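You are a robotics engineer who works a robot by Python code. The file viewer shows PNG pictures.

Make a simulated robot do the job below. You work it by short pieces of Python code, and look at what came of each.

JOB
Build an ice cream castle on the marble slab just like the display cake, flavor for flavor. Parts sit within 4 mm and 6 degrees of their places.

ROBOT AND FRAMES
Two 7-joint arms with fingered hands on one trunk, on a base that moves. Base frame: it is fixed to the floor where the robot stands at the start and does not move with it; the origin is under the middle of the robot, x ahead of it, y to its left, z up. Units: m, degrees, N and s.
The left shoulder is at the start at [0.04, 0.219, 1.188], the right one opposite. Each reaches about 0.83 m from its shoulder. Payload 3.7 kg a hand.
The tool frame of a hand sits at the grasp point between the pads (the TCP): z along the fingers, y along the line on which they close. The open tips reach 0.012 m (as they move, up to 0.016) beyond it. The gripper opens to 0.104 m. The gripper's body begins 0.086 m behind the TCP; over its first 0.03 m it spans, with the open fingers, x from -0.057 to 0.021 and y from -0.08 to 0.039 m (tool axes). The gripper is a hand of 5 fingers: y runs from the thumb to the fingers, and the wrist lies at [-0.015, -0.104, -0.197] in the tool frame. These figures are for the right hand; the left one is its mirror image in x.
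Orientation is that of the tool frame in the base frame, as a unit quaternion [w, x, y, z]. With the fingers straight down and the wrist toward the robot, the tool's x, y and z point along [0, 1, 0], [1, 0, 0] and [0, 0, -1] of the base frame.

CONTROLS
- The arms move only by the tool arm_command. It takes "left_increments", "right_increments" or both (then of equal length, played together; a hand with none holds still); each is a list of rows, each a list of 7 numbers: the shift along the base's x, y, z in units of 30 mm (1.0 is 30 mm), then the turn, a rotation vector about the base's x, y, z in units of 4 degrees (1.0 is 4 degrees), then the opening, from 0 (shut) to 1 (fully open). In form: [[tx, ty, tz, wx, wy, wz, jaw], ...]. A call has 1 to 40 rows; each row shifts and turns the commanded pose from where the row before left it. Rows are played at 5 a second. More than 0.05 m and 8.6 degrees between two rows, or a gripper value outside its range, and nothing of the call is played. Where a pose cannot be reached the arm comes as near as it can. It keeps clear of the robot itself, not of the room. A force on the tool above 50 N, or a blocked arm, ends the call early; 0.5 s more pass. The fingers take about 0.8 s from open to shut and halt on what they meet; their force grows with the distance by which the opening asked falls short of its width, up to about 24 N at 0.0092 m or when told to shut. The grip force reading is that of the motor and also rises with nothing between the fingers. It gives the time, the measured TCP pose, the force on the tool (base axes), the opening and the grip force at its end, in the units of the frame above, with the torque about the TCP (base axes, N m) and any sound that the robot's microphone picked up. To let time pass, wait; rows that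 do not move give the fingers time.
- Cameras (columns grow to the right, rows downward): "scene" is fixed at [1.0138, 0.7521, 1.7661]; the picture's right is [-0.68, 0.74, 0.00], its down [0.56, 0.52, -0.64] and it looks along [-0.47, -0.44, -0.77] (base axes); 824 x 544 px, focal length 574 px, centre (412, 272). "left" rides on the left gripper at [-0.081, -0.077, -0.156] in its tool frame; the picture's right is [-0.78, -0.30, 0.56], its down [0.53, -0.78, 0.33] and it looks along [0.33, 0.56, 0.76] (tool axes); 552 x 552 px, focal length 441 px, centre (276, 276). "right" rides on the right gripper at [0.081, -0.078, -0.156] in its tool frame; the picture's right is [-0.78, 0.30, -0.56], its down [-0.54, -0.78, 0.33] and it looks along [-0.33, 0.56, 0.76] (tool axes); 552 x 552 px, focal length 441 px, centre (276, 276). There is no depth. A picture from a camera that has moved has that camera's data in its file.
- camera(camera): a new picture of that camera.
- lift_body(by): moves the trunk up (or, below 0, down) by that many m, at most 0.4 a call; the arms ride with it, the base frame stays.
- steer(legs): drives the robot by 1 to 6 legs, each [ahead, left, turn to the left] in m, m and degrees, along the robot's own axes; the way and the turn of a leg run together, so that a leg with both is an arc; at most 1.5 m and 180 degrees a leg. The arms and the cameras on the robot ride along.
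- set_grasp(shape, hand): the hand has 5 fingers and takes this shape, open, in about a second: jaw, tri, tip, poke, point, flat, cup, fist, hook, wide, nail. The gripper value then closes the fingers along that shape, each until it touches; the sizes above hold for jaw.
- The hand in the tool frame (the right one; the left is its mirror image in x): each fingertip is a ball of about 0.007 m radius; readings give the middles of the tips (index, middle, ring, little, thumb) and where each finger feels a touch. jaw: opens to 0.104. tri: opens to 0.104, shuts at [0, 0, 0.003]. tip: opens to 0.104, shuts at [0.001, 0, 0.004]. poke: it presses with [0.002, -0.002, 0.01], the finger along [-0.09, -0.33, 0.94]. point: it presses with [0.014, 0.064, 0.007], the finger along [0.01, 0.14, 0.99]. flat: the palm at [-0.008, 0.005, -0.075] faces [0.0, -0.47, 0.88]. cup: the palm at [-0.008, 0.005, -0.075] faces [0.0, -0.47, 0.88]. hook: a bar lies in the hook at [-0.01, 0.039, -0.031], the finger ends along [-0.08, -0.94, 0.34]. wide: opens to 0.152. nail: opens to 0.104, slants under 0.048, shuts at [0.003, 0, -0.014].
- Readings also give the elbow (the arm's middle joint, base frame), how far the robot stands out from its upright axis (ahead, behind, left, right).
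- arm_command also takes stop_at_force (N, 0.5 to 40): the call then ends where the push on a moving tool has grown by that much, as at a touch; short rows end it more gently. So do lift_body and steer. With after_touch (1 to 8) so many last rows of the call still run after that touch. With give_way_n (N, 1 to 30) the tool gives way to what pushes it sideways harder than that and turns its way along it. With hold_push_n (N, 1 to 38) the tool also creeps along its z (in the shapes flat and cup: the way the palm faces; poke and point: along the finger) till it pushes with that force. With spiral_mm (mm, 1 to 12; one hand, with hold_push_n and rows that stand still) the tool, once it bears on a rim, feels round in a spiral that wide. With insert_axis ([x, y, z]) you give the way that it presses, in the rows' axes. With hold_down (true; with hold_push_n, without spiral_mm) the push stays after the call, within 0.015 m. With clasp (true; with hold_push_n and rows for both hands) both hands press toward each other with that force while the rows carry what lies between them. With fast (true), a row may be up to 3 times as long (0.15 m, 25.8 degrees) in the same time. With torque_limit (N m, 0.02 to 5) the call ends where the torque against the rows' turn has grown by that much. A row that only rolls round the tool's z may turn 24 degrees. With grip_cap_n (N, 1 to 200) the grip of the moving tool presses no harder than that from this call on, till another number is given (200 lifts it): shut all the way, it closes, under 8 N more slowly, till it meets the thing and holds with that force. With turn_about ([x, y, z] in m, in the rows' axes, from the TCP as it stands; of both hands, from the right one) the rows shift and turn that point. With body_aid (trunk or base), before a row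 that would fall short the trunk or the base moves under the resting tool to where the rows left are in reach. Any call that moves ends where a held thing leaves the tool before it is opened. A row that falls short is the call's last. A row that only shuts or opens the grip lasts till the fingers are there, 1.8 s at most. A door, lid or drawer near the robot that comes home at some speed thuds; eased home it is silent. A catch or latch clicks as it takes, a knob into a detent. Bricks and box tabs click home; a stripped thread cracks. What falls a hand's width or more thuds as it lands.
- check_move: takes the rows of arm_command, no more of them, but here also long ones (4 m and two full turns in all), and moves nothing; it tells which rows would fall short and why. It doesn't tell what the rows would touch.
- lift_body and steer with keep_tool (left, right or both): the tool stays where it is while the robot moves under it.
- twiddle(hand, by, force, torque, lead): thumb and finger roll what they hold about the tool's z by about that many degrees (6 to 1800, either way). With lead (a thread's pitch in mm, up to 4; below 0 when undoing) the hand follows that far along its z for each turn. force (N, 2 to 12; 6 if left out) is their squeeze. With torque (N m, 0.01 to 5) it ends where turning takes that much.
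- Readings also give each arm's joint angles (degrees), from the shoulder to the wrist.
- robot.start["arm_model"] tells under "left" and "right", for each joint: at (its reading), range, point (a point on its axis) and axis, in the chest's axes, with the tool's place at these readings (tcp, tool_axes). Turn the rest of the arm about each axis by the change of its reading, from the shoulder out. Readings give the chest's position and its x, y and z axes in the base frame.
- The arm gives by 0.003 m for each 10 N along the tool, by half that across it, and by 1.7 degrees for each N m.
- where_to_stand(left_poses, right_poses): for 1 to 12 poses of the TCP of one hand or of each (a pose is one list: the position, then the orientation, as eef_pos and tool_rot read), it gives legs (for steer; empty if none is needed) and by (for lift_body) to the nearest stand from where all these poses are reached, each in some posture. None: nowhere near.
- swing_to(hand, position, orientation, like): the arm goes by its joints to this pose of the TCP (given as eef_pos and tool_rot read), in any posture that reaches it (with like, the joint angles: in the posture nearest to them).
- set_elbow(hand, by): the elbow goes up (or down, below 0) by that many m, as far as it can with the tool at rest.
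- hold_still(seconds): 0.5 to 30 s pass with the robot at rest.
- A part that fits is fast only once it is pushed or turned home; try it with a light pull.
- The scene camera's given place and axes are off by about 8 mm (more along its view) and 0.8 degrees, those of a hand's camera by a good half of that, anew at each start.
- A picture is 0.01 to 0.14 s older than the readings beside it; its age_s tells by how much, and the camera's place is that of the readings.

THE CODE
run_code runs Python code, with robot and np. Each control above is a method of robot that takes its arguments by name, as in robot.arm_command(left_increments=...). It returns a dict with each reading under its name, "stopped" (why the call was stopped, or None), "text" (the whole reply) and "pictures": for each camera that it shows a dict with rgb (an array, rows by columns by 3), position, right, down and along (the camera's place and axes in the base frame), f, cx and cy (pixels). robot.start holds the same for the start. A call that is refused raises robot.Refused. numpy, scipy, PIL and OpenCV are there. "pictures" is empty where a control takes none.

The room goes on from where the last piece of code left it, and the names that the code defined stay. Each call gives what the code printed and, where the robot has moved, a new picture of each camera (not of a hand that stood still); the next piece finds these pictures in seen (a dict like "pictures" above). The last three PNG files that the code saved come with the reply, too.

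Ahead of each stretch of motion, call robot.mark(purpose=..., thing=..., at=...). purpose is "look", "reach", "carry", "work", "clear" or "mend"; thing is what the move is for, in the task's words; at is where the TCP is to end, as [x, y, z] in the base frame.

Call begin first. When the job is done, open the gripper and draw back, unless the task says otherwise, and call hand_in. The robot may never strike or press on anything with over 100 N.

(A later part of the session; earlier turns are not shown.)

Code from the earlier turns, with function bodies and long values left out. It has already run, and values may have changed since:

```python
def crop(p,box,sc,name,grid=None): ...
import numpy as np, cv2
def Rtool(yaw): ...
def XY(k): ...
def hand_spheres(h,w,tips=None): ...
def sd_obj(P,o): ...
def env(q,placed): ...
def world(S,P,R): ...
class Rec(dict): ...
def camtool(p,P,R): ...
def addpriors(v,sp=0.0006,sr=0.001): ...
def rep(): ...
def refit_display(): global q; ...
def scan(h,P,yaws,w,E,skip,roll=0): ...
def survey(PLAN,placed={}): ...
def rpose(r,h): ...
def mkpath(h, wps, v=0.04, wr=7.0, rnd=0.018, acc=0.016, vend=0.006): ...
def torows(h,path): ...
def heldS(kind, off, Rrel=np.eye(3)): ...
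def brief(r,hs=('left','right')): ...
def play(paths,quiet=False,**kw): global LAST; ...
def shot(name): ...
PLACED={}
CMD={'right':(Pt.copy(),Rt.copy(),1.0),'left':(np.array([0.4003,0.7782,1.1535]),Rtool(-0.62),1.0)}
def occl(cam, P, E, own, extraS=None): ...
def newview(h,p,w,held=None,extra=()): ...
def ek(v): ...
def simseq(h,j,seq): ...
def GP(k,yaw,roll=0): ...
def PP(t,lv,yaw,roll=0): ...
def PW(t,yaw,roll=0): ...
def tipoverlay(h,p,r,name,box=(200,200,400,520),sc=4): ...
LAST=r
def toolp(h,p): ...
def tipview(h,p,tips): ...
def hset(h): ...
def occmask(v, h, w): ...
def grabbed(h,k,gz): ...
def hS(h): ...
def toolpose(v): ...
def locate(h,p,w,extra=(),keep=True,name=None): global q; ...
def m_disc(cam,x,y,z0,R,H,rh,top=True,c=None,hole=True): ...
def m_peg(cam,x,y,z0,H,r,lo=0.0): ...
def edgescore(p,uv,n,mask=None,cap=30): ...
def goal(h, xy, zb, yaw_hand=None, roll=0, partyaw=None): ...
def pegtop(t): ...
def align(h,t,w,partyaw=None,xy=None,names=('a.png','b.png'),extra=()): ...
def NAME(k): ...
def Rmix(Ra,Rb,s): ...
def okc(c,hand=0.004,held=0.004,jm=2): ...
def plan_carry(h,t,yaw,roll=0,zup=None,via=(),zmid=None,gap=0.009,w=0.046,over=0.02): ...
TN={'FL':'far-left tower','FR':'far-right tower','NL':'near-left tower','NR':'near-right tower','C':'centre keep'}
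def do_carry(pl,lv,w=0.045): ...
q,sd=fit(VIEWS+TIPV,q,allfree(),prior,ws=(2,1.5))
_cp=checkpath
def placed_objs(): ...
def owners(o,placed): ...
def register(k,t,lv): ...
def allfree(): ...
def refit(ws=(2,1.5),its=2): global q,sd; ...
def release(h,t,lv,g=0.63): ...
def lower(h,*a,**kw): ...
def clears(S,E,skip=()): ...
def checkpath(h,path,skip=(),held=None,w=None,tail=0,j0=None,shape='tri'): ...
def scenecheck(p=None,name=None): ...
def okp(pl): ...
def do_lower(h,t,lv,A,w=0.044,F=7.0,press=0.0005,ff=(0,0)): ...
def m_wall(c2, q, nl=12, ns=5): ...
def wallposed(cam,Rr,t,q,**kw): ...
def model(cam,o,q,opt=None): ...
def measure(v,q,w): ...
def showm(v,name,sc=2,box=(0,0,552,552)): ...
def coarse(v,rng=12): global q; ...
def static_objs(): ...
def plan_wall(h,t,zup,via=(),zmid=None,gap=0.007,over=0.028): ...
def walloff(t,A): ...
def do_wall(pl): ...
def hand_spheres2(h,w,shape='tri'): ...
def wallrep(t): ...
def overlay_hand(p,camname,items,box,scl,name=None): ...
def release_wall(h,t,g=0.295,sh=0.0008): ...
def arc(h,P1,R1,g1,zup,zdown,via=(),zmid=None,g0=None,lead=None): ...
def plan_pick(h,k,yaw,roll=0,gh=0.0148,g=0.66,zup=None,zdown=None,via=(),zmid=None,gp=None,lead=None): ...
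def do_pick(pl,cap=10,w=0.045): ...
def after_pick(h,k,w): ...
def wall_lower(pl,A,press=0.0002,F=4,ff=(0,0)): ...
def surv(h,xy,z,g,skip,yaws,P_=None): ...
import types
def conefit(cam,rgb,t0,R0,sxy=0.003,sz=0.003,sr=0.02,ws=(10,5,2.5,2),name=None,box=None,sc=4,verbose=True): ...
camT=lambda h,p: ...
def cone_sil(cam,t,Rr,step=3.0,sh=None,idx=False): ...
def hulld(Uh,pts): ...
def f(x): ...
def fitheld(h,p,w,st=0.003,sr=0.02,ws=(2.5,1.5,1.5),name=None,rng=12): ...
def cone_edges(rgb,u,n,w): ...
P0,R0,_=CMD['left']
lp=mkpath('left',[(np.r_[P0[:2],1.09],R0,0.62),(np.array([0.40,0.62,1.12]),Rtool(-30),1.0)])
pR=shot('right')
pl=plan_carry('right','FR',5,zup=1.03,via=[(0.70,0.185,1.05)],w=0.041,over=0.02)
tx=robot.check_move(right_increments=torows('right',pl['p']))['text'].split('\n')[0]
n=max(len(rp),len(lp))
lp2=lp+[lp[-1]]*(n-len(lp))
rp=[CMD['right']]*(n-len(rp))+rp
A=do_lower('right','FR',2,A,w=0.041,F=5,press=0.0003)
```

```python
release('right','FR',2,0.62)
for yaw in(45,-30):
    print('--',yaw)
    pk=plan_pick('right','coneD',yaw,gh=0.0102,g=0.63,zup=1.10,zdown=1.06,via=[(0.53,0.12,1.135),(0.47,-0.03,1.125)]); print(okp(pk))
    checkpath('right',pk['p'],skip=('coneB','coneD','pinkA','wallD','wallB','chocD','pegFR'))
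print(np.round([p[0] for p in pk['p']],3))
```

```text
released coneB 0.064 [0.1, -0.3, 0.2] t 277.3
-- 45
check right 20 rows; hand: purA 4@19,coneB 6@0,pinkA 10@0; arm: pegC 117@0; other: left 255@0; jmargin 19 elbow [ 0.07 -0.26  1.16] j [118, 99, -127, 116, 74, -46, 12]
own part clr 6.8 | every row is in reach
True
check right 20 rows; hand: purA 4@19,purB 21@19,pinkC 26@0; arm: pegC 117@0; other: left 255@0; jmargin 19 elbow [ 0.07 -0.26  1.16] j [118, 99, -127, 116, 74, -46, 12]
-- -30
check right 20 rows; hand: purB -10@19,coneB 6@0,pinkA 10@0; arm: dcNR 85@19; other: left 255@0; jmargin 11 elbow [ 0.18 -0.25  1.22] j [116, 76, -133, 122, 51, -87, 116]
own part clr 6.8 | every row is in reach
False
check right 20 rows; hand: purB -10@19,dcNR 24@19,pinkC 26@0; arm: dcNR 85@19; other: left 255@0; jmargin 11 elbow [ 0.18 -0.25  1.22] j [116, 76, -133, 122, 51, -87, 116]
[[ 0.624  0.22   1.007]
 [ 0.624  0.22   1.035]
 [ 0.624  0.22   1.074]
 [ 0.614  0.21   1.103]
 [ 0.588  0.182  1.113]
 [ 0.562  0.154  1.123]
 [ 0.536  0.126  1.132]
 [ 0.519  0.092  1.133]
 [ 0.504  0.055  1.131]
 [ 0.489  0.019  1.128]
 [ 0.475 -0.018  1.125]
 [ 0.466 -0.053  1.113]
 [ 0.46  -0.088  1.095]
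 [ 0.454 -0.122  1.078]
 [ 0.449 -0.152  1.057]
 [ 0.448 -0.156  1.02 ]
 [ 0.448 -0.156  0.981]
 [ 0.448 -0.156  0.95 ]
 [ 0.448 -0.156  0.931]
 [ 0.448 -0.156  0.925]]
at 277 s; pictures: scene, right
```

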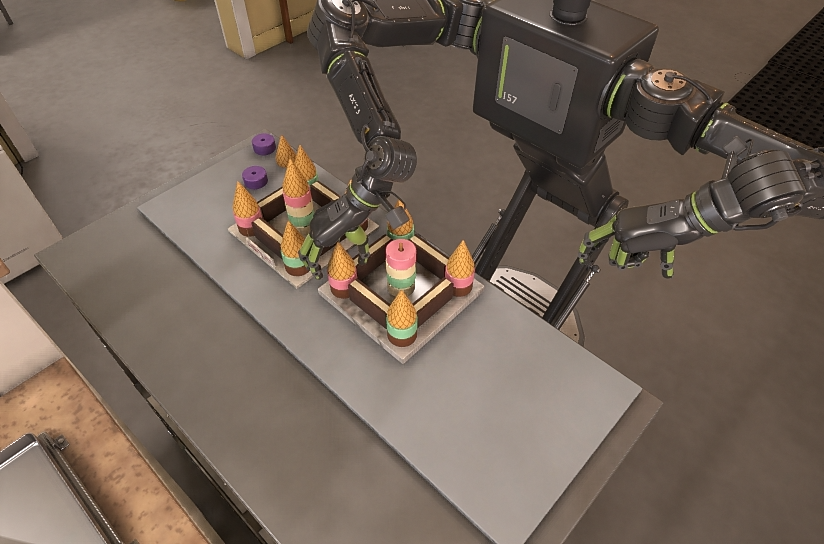

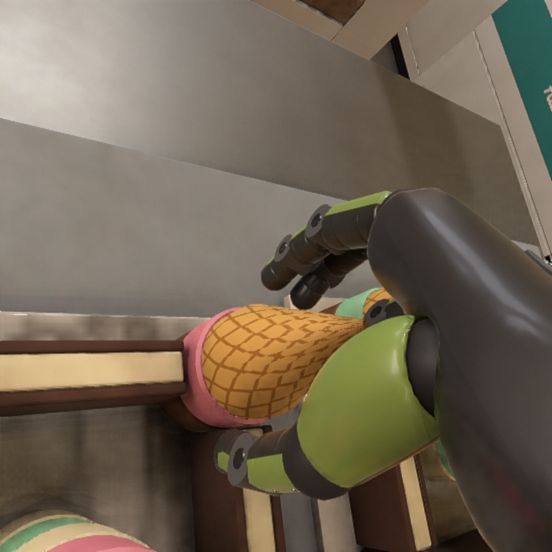

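```python
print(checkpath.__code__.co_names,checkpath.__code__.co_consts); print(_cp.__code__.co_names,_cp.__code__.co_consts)
E=env(q,PLACED); Pp,Rp,g=pk['p'][-1]
for nm,S0 in(('2tri',hand_spheres2('right',g*0.103)),('2jaw',hand_spheres2('right',g*0.103,'jaw')),('old',hand_spheres('right',g*0.103))):
    S=world(S0,Pp,Rp); d=sd_obj(S[:,:3],E['purB'])-S[:,3]; i=np.argmin(d); print(nm,round(d[i]*1000,1),np.round(S0[i],4))
print(LAST['right_fingertips'],LAST['right_shape'])
```

```text
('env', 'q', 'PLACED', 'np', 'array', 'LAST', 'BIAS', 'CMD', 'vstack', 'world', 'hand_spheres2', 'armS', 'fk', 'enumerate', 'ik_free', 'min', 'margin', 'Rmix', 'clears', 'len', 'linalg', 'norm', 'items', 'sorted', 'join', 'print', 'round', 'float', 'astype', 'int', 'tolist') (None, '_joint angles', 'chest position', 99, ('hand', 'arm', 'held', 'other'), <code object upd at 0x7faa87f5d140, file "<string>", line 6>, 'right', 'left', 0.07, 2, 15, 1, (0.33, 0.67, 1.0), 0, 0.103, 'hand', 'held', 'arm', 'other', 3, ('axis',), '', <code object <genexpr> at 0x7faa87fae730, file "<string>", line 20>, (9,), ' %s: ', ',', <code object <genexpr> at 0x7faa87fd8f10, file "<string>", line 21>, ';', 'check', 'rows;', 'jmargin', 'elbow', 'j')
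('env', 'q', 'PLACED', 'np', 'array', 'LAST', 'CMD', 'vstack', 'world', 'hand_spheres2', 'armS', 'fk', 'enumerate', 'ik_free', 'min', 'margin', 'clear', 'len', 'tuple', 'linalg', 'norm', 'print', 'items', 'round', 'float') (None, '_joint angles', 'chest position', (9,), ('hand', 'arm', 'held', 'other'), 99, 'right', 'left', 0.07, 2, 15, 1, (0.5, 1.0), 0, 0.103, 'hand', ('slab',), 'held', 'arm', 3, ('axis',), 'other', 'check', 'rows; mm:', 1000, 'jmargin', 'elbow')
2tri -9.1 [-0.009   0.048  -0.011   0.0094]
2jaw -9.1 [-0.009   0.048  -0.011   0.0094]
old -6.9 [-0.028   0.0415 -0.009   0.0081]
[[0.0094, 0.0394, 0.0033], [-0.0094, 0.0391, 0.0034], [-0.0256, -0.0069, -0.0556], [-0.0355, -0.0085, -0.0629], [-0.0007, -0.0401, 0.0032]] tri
at 277 s; pictures: none, as the robot has not moved
```

```python
print(E['purA'],E['purB'],E['coneD']); print(np.round(Rp,3),np.round(Rtool(-30),3),Pp)
print(surv('right',XY('coneD'),q['zt']+0.0102,0.63,('coneD',),range(-45,61,15)))
```

```text
('cyl', np.float64(0.5410424168079441), np.float64(-0.1506192406629868), np.float64(0.9110142113234585), np.float64(0.9370315268522176), np.float64(0.0259719960381157)) ('cyl', np.float64(0.4544447052743514), np.float64(-0.22904873463787476), np.float64(0.9110142113234585), np.float64(0.9370315268522176), np.float64(0.0259719960381157)) ('cone', np.float64(0.4487520226511808), np.float64(-0.15594720537845114), np.float64(0.9110142113234585))
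[[ 0.906  0.423 -0.007]
 [ 0.423 -0.906 -0.007]
 [-0.009  0.003 -1.   ]] [[ 0.906  0.423 -0.007]
 [ 0.423 -0.906 -0.007]
 [-0.009  0.003 -1.   ]] [ 0.4485 -0.1563  0.9253]
[(-45, np.float64(-10.3), 'purB', np.float64(6.8)), (-30, np.float64(-10.3), 'purB', np.float64(6.8)), (-15, np.float64(-1.5), 'purB', np.float64(6.8)), (0, np.float64(11.3), 'purB', np.float64(6.8)), (15, np.float64(9.4), 'purA', np.float64(6.8)), (30, np.float64(6.1), 'purA', np.float64(6.8)), (45, np.float64(4.2), 'purA', np.float64(6.8)), (60, np.float64(6.0), 'purA', np.float64(6.8))]
at 277 s; pictures: none, as the robot has not moved
```

```python
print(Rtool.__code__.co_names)
R0=np.array([[0.,1,0],[1,0,0],[0,0,-1]]); print(Rtool(0),np.round(Rtool(-30),3))
import dis
used={}
def gl(co):
    s={i.argval for i in dis.get_instructions(co) if i.opname=='LOAD_GLOBAL'}
    for c_ in co.co_consts:
        if hasattr(c_,'co_code'): s|=gl(c_)
    return s
for k_,v_ in list(globals().items()):
    if isinstance(v_,types.FunctionType) and v_.__globals__ is globals():
        for g_ in gl(v_.__code__):
            if g_ in globals() and not callable(globals()[g_]) and not isinstance(globals()[g_],types.ModuleType): used.setdefault(g_,[]).append(k_)
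print({a:b[:4] for a,b in used.items()})
print(surv('right',XY('coneD'),q['zt']+0.0102,0.63,('coneD',),range(-45,61,15)))
for yaw in(45,-30):
    print('--',yaw)
    pk=plan_pick('right','coneD',yaw,gh=0.0102,g=0.63,zup=1.10,zdown=1.06,via=[(0.53,0.12,1.135),(0.47,-0.03,1.125)]); print(okp(pk))
    checkpath('right',pk['p'],skip=('coneB','coneD','pinkA','wallD','wallB','chocD','pegFR'))
```

```text
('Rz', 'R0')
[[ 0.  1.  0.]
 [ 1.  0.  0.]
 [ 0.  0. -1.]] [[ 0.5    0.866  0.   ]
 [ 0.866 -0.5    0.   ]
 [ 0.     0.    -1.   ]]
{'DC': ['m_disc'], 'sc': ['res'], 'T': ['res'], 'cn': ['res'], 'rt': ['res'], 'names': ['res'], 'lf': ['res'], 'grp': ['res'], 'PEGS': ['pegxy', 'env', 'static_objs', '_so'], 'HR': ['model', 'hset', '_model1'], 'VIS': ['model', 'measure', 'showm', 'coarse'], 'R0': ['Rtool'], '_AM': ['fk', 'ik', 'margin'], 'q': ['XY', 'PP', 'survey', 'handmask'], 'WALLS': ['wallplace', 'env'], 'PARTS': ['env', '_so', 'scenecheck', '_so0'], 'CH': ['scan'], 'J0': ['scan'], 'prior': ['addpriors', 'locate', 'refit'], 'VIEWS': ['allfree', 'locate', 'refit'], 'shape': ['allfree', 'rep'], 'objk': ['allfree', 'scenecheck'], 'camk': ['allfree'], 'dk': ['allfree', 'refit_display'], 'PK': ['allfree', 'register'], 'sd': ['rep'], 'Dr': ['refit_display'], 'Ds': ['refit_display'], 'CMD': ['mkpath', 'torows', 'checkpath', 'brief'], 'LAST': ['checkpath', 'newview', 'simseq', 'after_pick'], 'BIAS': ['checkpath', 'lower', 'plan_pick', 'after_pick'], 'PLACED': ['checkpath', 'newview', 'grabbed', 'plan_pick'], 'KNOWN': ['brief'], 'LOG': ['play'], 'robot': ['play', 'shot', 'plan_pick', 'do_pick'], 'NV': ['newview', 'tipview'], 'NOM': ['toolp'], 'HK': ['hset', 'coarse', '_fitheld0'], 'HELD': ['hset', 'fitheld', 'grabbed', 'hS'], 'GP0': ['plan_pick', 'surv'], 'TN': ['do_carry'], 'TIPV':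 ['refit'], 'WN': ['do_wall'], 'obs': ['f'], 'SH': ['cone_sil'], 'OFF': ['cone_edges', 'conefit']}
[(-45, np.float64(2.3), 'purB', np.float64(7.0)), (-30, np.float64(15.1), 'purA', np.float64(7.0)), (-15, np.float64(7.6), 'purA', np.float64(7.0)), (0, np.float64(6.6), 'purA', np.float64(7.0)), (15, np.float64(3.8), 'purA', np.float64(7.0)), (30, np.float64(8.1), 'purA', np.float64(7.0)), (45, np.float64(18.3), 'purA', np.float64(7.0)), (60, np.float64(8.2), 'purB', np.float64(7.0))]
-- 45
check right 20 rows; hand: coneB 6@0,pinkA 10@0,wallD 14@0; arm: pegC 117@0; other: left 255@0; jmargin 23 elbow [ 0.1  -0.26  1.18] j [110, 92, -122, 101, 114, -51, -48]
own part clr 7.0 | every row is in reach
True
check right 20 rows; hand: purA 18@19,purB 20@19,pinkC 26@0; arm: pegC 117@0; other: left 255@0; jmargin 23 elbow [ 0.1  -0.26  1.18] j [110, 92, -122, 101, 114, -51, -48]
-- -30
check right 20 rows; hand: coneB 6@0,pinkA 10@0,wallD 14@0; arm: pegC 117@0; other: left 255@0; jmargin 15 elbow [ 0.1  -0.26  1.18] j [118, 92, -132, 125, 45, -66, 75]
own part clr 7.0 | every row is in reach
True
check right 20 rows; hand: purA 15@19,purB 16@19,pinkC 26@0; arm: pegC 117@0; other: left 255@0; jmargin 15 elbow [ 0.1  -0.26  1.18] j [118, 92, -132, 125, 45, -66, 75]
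at 277 s; pictures: scene
```

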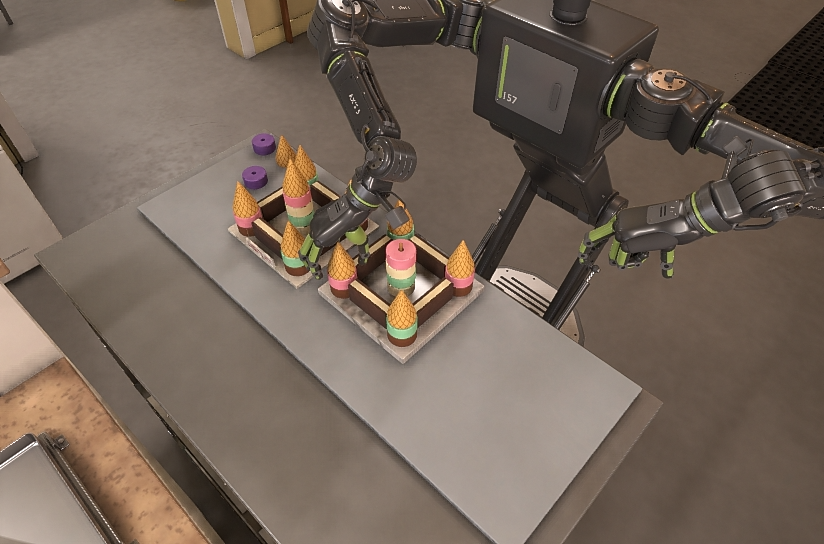

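```python
pk=plan_pick('right','coneD',45,gh=0.0102,g=0.63,zup=1.10,zdown=1.06,via=[(0.53,0.12,1.135),(0.47,-0.03,1.125)]); assert okp(pk)
do_pick(pk,cap=10,w=0.041)
```

```text
check right 20 rows; hand: coneB 6@0,pinkA 10@0,wallD 14@0; arm: pegC 117@0; other: left 255@0; jmargin 23 elbow [ 0.1  -0.26  1.18] j [110, 92, -122, 101, 114, -51, -48]
own part clr 7.0 | every row is in reach
right t 283.8 pos [ 0.4495 -0.1534  0.9241] err mm [-1.2  1.3 -1.2] rot err [-0.1 -0.1  0.1] F [0.1, -0.4, -0.3] open 0.039 grip 9.9 elb [ 0.1  -0.26  1.18] j [102, 91, -113, 101, 115, -50, -48]
  | right_touch: [[0.0075, 0.0201, 0.0041], [-0.0061, 0.0202, 0.0032], -, -, [0.0009, -0.0241, 0.0028]]
  | right joints allow a turn about the tool's z of: [180.0, -150.0]
view rv76 n 263 med 0.21 tool-cmd mm [-0.88  1.04 -0.03] rot [-0.16 -0.07 -0.  ] tool-read [ 0.3 -0.3  1.2] sd [0.09 0.18 0.11 0.6  0.51 0.45]
conefit n 87 med 0.19 mean -0.01 d mm [-0.85  2.12  0.53] tilt deg [-0.13  0.19] sd [0.16 0.05 0.27 0.14 0.34]
held cone t mm [ 1.31 -1.46 13.74] moved [ 2.1   0.9  -0.53] axis(world xy) deg [0.19 0.13]
bottom world [ 0.4479 -0.1538  0.9115] was [ 0.4488 -0.1559] 0.911
at 284 s; pictures: scene, right, a.png
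```

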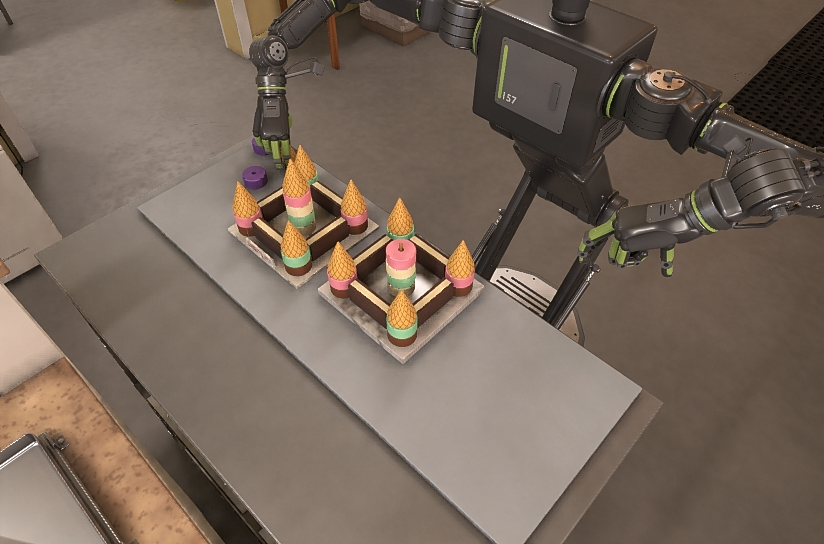

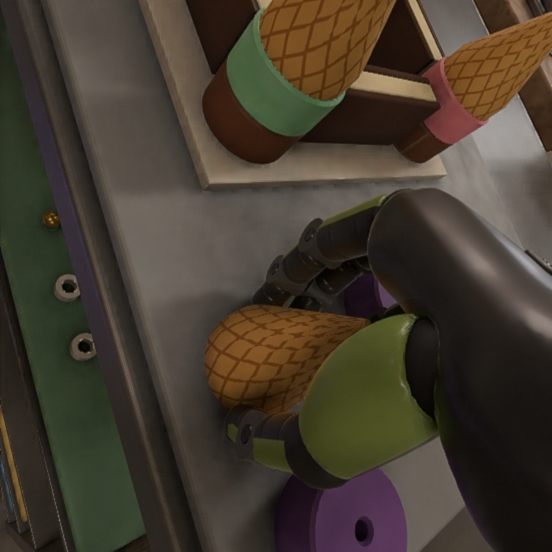

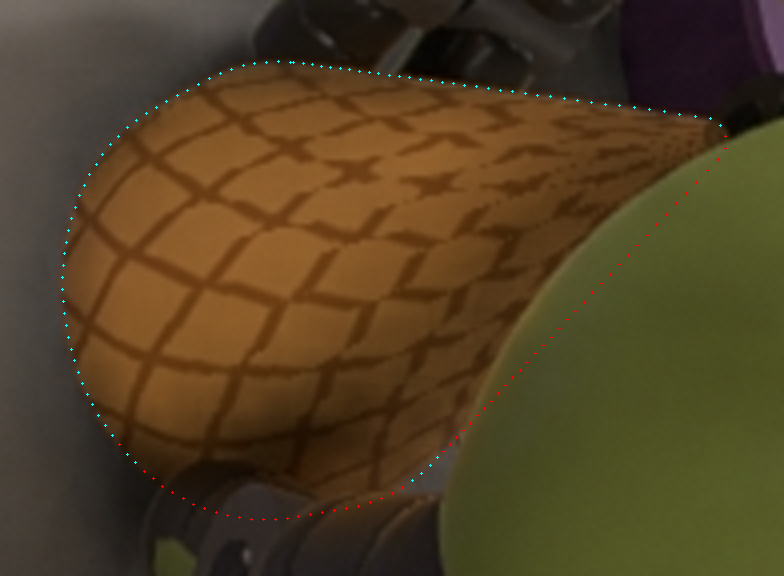

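```python
pl=plan_carry('right','C',35,zup=1.06,via=[(0.46,-0.06,1.105),(0.48,0.10,1.115),(0.515,0.21,1.11)],w=0.041,over=0.028)
tx=robot.check_move(right_increments=torows('right',pl['p']))['text'].split('\n')[0]; print(tx)
checkpath('right',pl['p'],skip=('purA','purB','pegC','pinkC','coneD'),held=hS('right'),w=0.041)
print([(a,float(b),c) for a,b,c,_ in surv('right',XY('C'),q['zs']+0.104+0.0095,0.63,('pinkC','pegC','vanB'),[35])])
print(np.round([p_[0] for p_ in pl['p']],3))
```

```text
check right 19 rows; hand: purB 22@0,purA 22@0,pegC 23@18; arm: purB 157@0; held: pegC 11@18,purB 23@0; other: left 223@18; jmargin 24 elbow [ 0.37 -0.05  1.29] j [111, 22, -101, 98, 82, -57, 48]
every row is in reach
check right 19 rows; hand: dNR 46@0,dboard 48@0,dcNR 48@0; arm: purB 157@0; held: vanB 51@18,coneC 52@14; other: left 223@18; jmargin 24 elbow [ 0.37 -0.05  1.29] j [111, 22, -101, 98, 82, -57, 48]
[(35, 44.7, 'coneA')]
[[ 0.451 -0.155  0.938]
 [ 0.451 -0.155  0.966]
 [ 0.451 -0.155  1.005]
 [ 0.451 -0.154  1.044]
 [ 0.453 -0.134  1.07 ]
 [ 0.456 -0.099  1.087]
 [ 0.46  -0.063  1.102]
 [ 0.464 -0.025  1.107]
 [ 0.469  0.014  1.11 ]
 [ 0.474  0.053  1.112]
 [ 0.479  0.091  1.114]
 [ 0.489  0.129  1.114]
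 [ 0.501  0.166  1.112]
 [ 0.513  0.203  1.11 ]
 [ 0.527  0.239  1.107]
 [ 0.542  0.275  1.103]
 [ 0.551  0.297  1.093]
 [ 0.552  0.3    1.078]
 [ 0.552  0.3    1.072]]
at 284 s; pictures: scene
```

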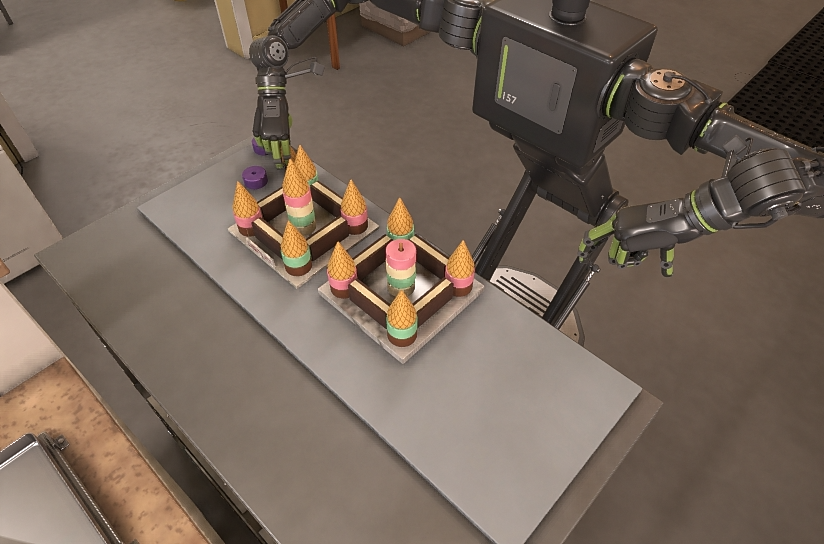

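```python
A=do_carry(pl,4,w=0.041)
```

```text
right t 288.1 pos [0.5516 0.3014 1.0716] err mm [-0.5  1.7 -0.4] rot err [0.  0.2 0.4] F [0.4, -0.3, -0.5] open 0.0366 grip 10.3 elb [ 0.37 -0.05  1.29] j [111, 22, -101, 99, 82, -57, 47]
  | right_touch: [[0.0089, 0.0206, 0.0038], [-0.0063, 0.0199, 0.0043], -, -, [0.0019, -0.0233, 0.003]]
  | right joints allow a turn about the tool's z of: [130.0, -120.0]
conefit n 91 med 0.21 mean 0.01 d mm [ 0.04  1.06 -0.03] tilt deg [0.11 0.09] sd [0.12 0.05 0.22 0.1  0.23]
held cone t mm [ 2.03 -0.68 13.78] moved [0.72 0.78 0.03] axis(world xy) deg [ 0.07 -0.12]
view rv77 n 418 med 0.2 tool-cmd mm [-0.45  1.04  0.06] rot [0.11 0.15 0.36] tool-read [ 0.  -0.7  0.5] sd [0.17 0.17 0.11 0.56 0.66 0.39]
bottom [0.5499 0.302  1.0583] off mm [0.31 2.19] tilt [ 0.22 -0.23] yaw -9.64
at 288 s; pictures: scene, right, a.png, b.png
```

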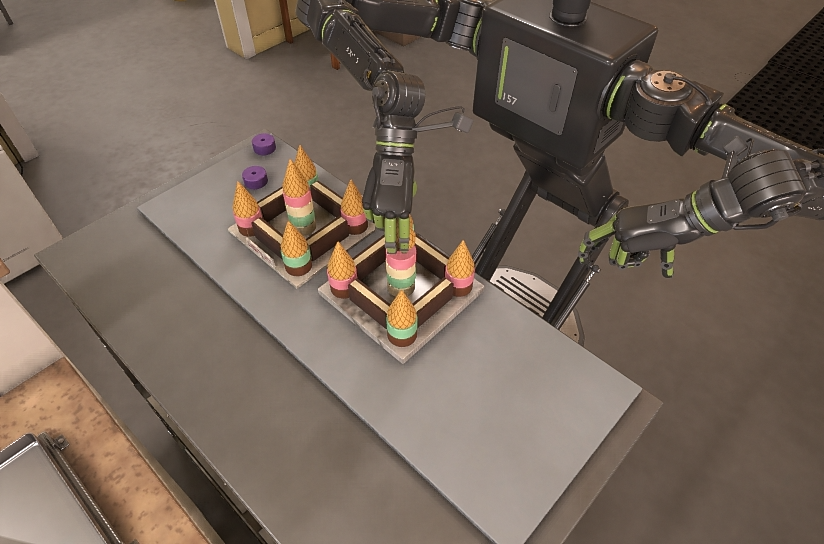

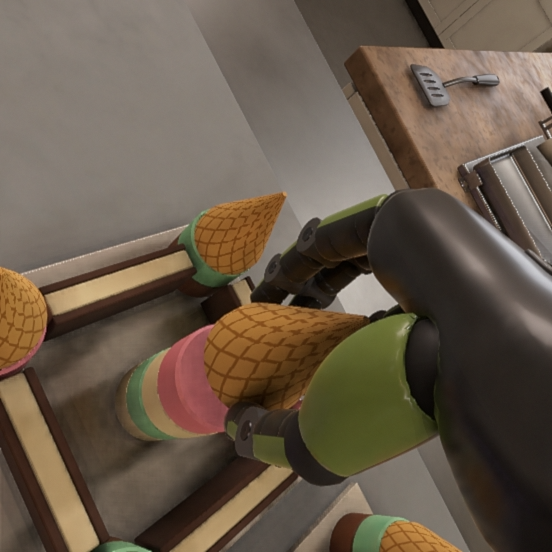

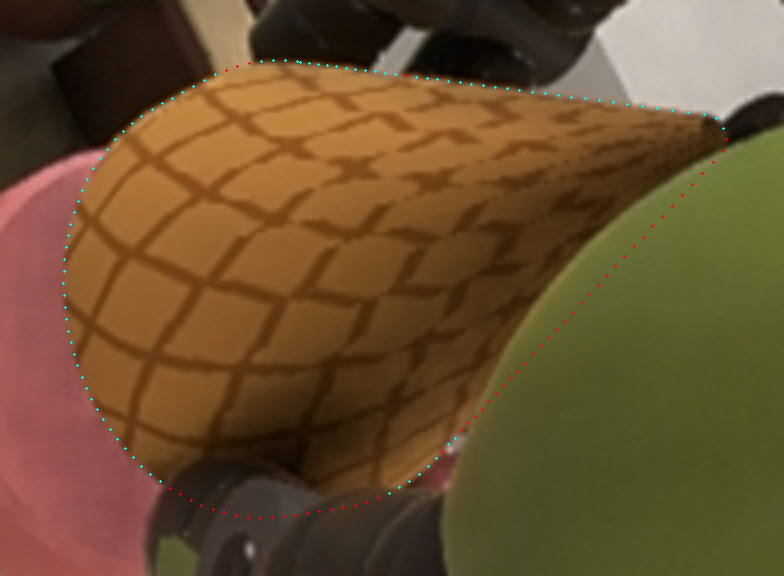

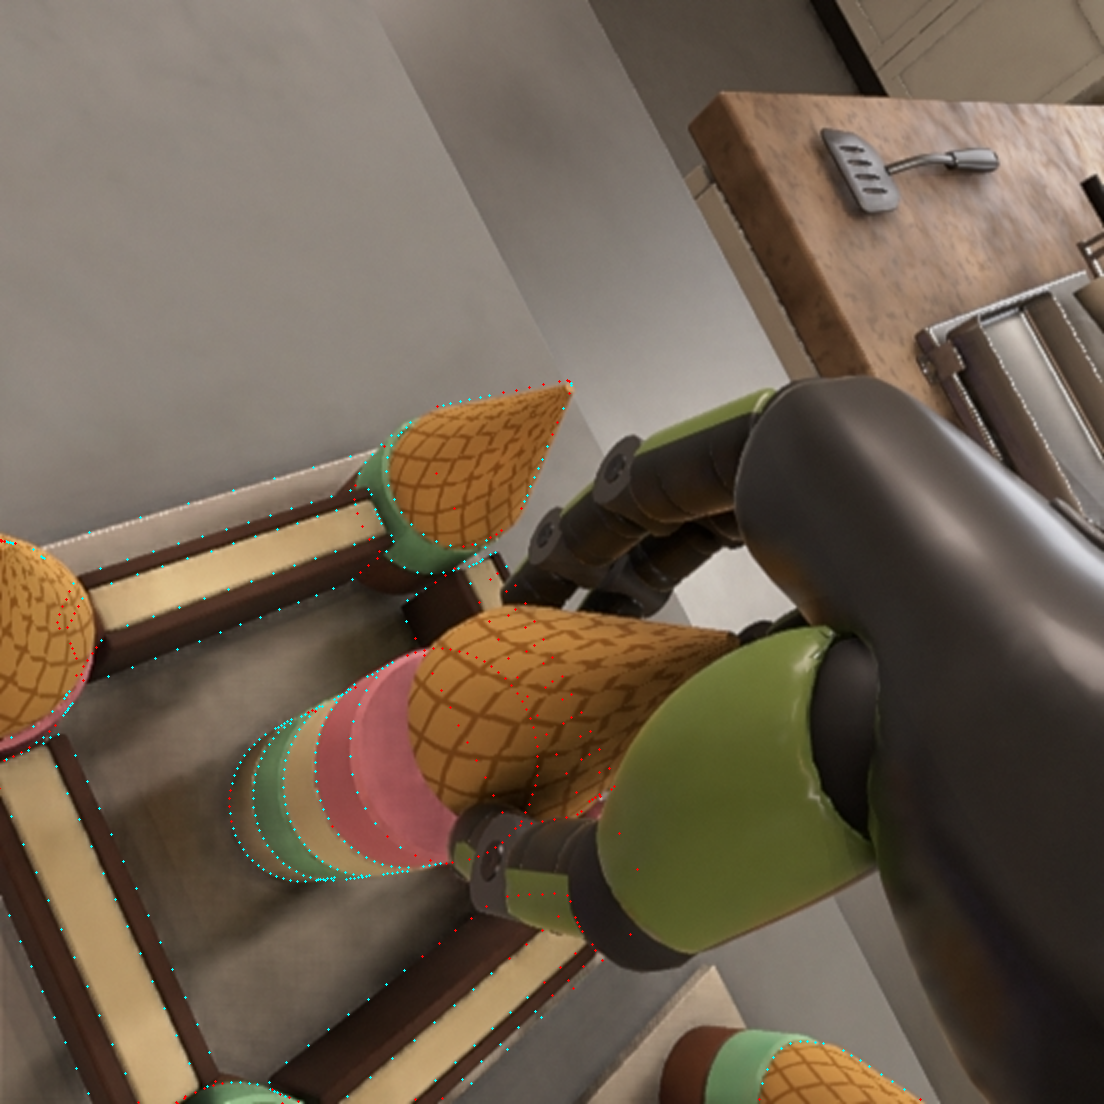

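```python
A=do_lower('right','C',4,A,w=0.041,F=5,press=0.0003,ff=(0,0.0003))
```

```text
right t 290.2 pos [0.5516 0.3    1.0472] err mm [-0.1  2.2  0.9] rot err [-0.  -0.1 -0.2] F [0.7, -0.7, 1.9] open 0.0369 grip 9.9 elb [ 0.38 -0.05  1.29] j [109, 22, -103, 100, 78, -55, 50]
  | right_touch: [[0.009, 0.0203, 0.0042], [-0.0065, 0.0211, 0.004], -, -, [0.0027, -0.0232, 0.0026]]
  | right joints allow a turn about the tool's z of: [140.0, -120.0]
conefit n 88 med 0.17 mean -0.02 d mm [-0.11 -0.07  0.55] tilt deg [ 0.16 -0.28] sd [0.18 0.05 0.24 0.18 0.47]
held cone t mm [ 2.05 -0.8  13.22] moved [ 0.03 -0.12 -0.55] axis(world xy) deg [-0.45  0.01]
view rv78 n 378 med 0.21 tool-cmd mm [0.09 1.96 1.2 ] rot [-0.07 -0.05 -0.16] tool-read [ 0.2 -0.2  0.3] sd [0.15 0.17 0.11 0.61 0.65 0.4 ]
bottom [0.5501 0.301  1.0342] off mm [0.48 1.15] tilt [-0.5   0.08] yaw -10.16
gap under part mm 1.38
at 290 s; pictures: scene, right, a.png, b.png
```

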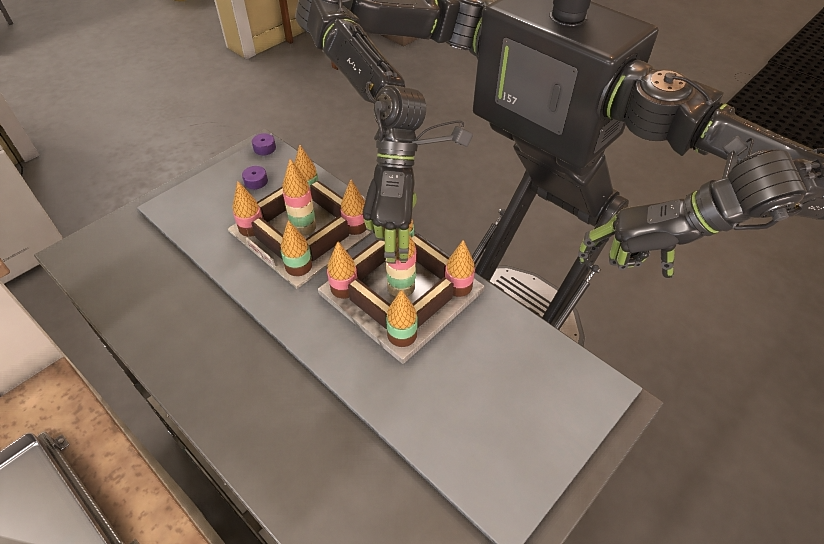

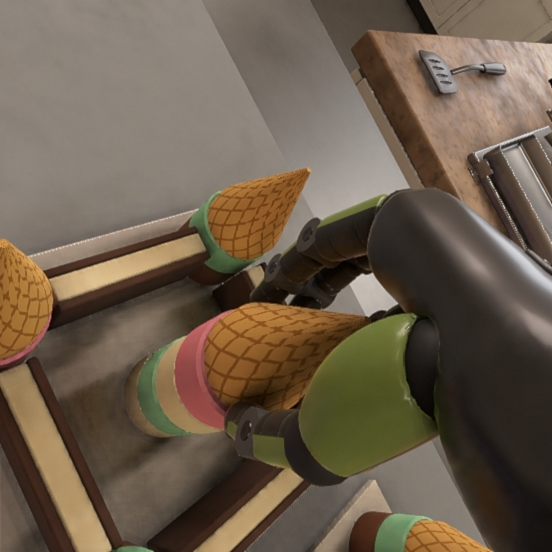

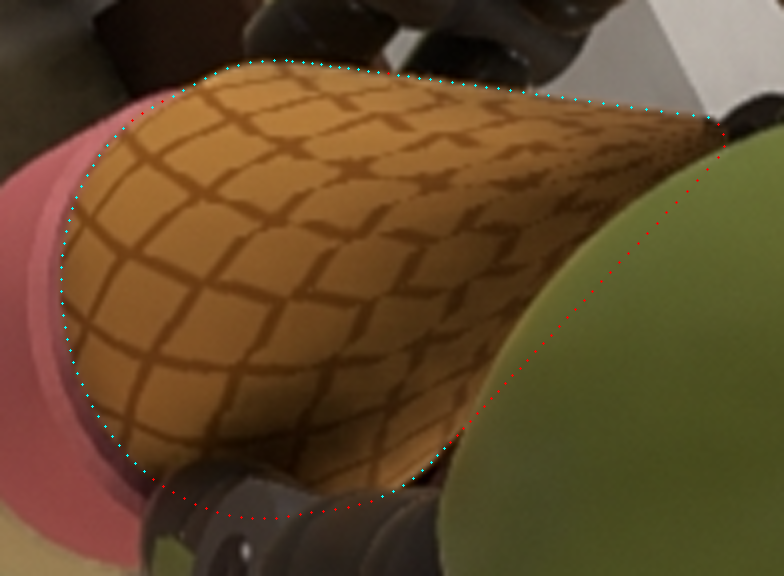

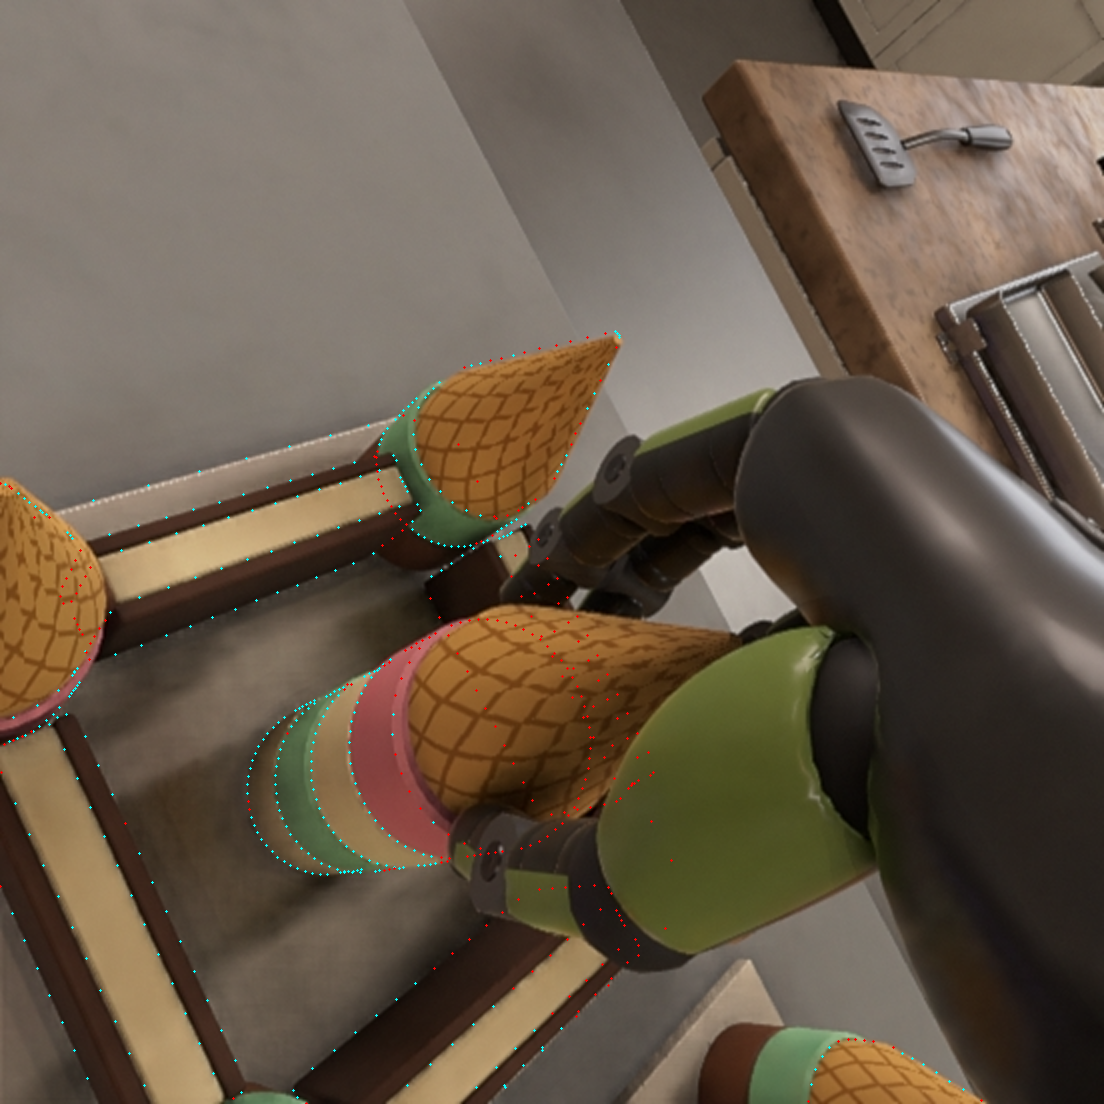

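```python
release('right','C',4,0.62)
Pc,Rc,_=CMD['right']
rp=mkpath('right',[(np.r_[Pc[:2],1.145],Rc,0.62),(np.array([0.41,0.02,1.15]),Rtool(52),1.0)])
c=checkpath('right',rp); print(robot.check_move(right_increments=torows('right',rp))['text'].split('\n')[0])
checkpath('right',rp,skip=('coneD','pinkC','pegC','vanB'))
print(np.round([np.r_[p_[0],p_[2]] for p_ in rp],3))
```

```text
released coneD 0.0668 [0.0, 1.1, -0.3] t 292.3
check right 13 rows; hand: coneD 8@0,pinkC 11@0,pegC 28@0; arm: coneD 141@0; other: left 220@0; jmargin 22 elbow [ 0.16 -0.25  1.23] j [121, 79, -89, 121, 116, -76, -5]
every row is in reach
check right 13 rows; hand: coneA 48@0,coneC 50@0,mintA 59@0; arm: coneD 141@0; other: left 220@0; jmargin 22 elbow [ 0.16 -0.25  1.23] j [121, 79, -89, 121, 116, -76, -5]
[[0.552 0.298 1.059 0.62 ]
 [0.552 0.298 1.087 0.62 ]
 [0.552 0.298 1.126 0.62 ]
 [0.542 0.279 1.145 0.645]
 [0.525 0.245 1.146 0.693]
 [0.507 0.209 1.147 0.741]
 [0.489 0.174 1.147 0.789]
 [0.471 0.139 1.148 0.837]
 [0.453 0.104 1.148 0.885]
 [0.435 0.069 1.149 0.932]
 [0.421 0.042 1.15  0.97 ]
 [0.413 0.025 1.15  0.993]
 [0.41  0.02  1.15  1.   ]]
at 292 s; pictures: scene, right
```

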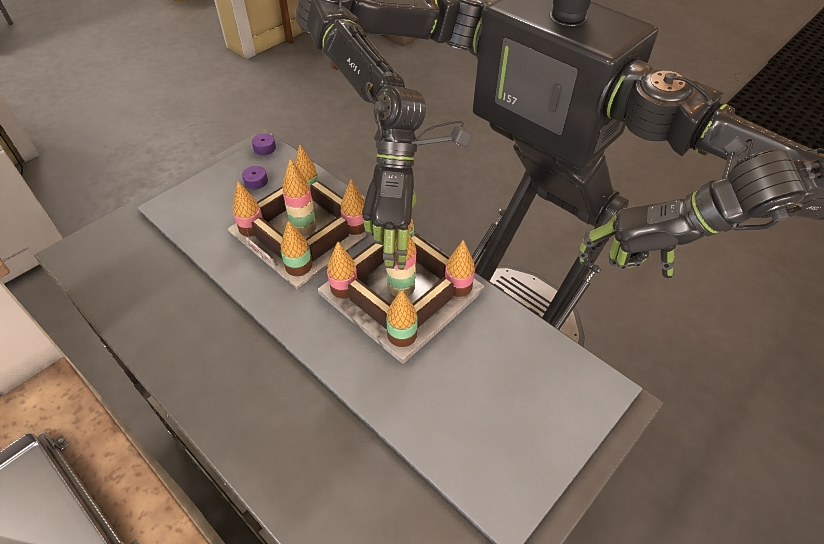

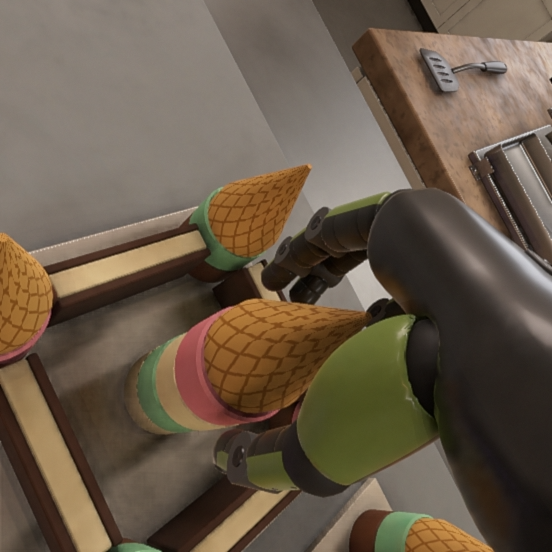

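```python
robot.mark(purpose='clear',thing='ice cream castle',at=[0.41,0.02,1.15])
r=play({'right':rp})
pS=shot('scene'); pR=shot('right'); pL=shot('left')
crop(pS,(215,130,500,375),4,'a.png')
v,P,R=locate('right',pR,0.103,name='b.png')
v2,P2_,R2_=locate('left',pL,0.103,name='c.png')
```

```text
right t 295.8 pos [0.4095 0.0207 1.148 ] err mm [-0.5  0.7 -2. ] rot err [-0.4  0.   0.2] F [-0.4, -0.2, 0.3] open 0.1023 grip 0.1 elb [ 0.16 -0.25  1.22] j [118, 78, -87, 121, 115, -76, -5]
  | right joints allow a turn about the tool's z of: [180.0, -170.0]
view rv79 n 909 med 0.23 tool-cmd mm [ 0.04  0.18 -0.56] rot [-0.31 -0.02  0.02] tool-read [ 0.5 -0.5  1.4] sd [0.2  0.19 0.19 0.42 0.55 0.29]
view lv80 n 595 med 0.22 tool-cmd mm [-2.86 -0.83  1.23] rot [0.19 0.05 0.05] tool-read [-0.1  0.6  0. ] sd [0.26 0.21 0.31 0.46 0.61 0.44]
at 296 s; pictures: scene, right, a.png, b.png, c.png
```

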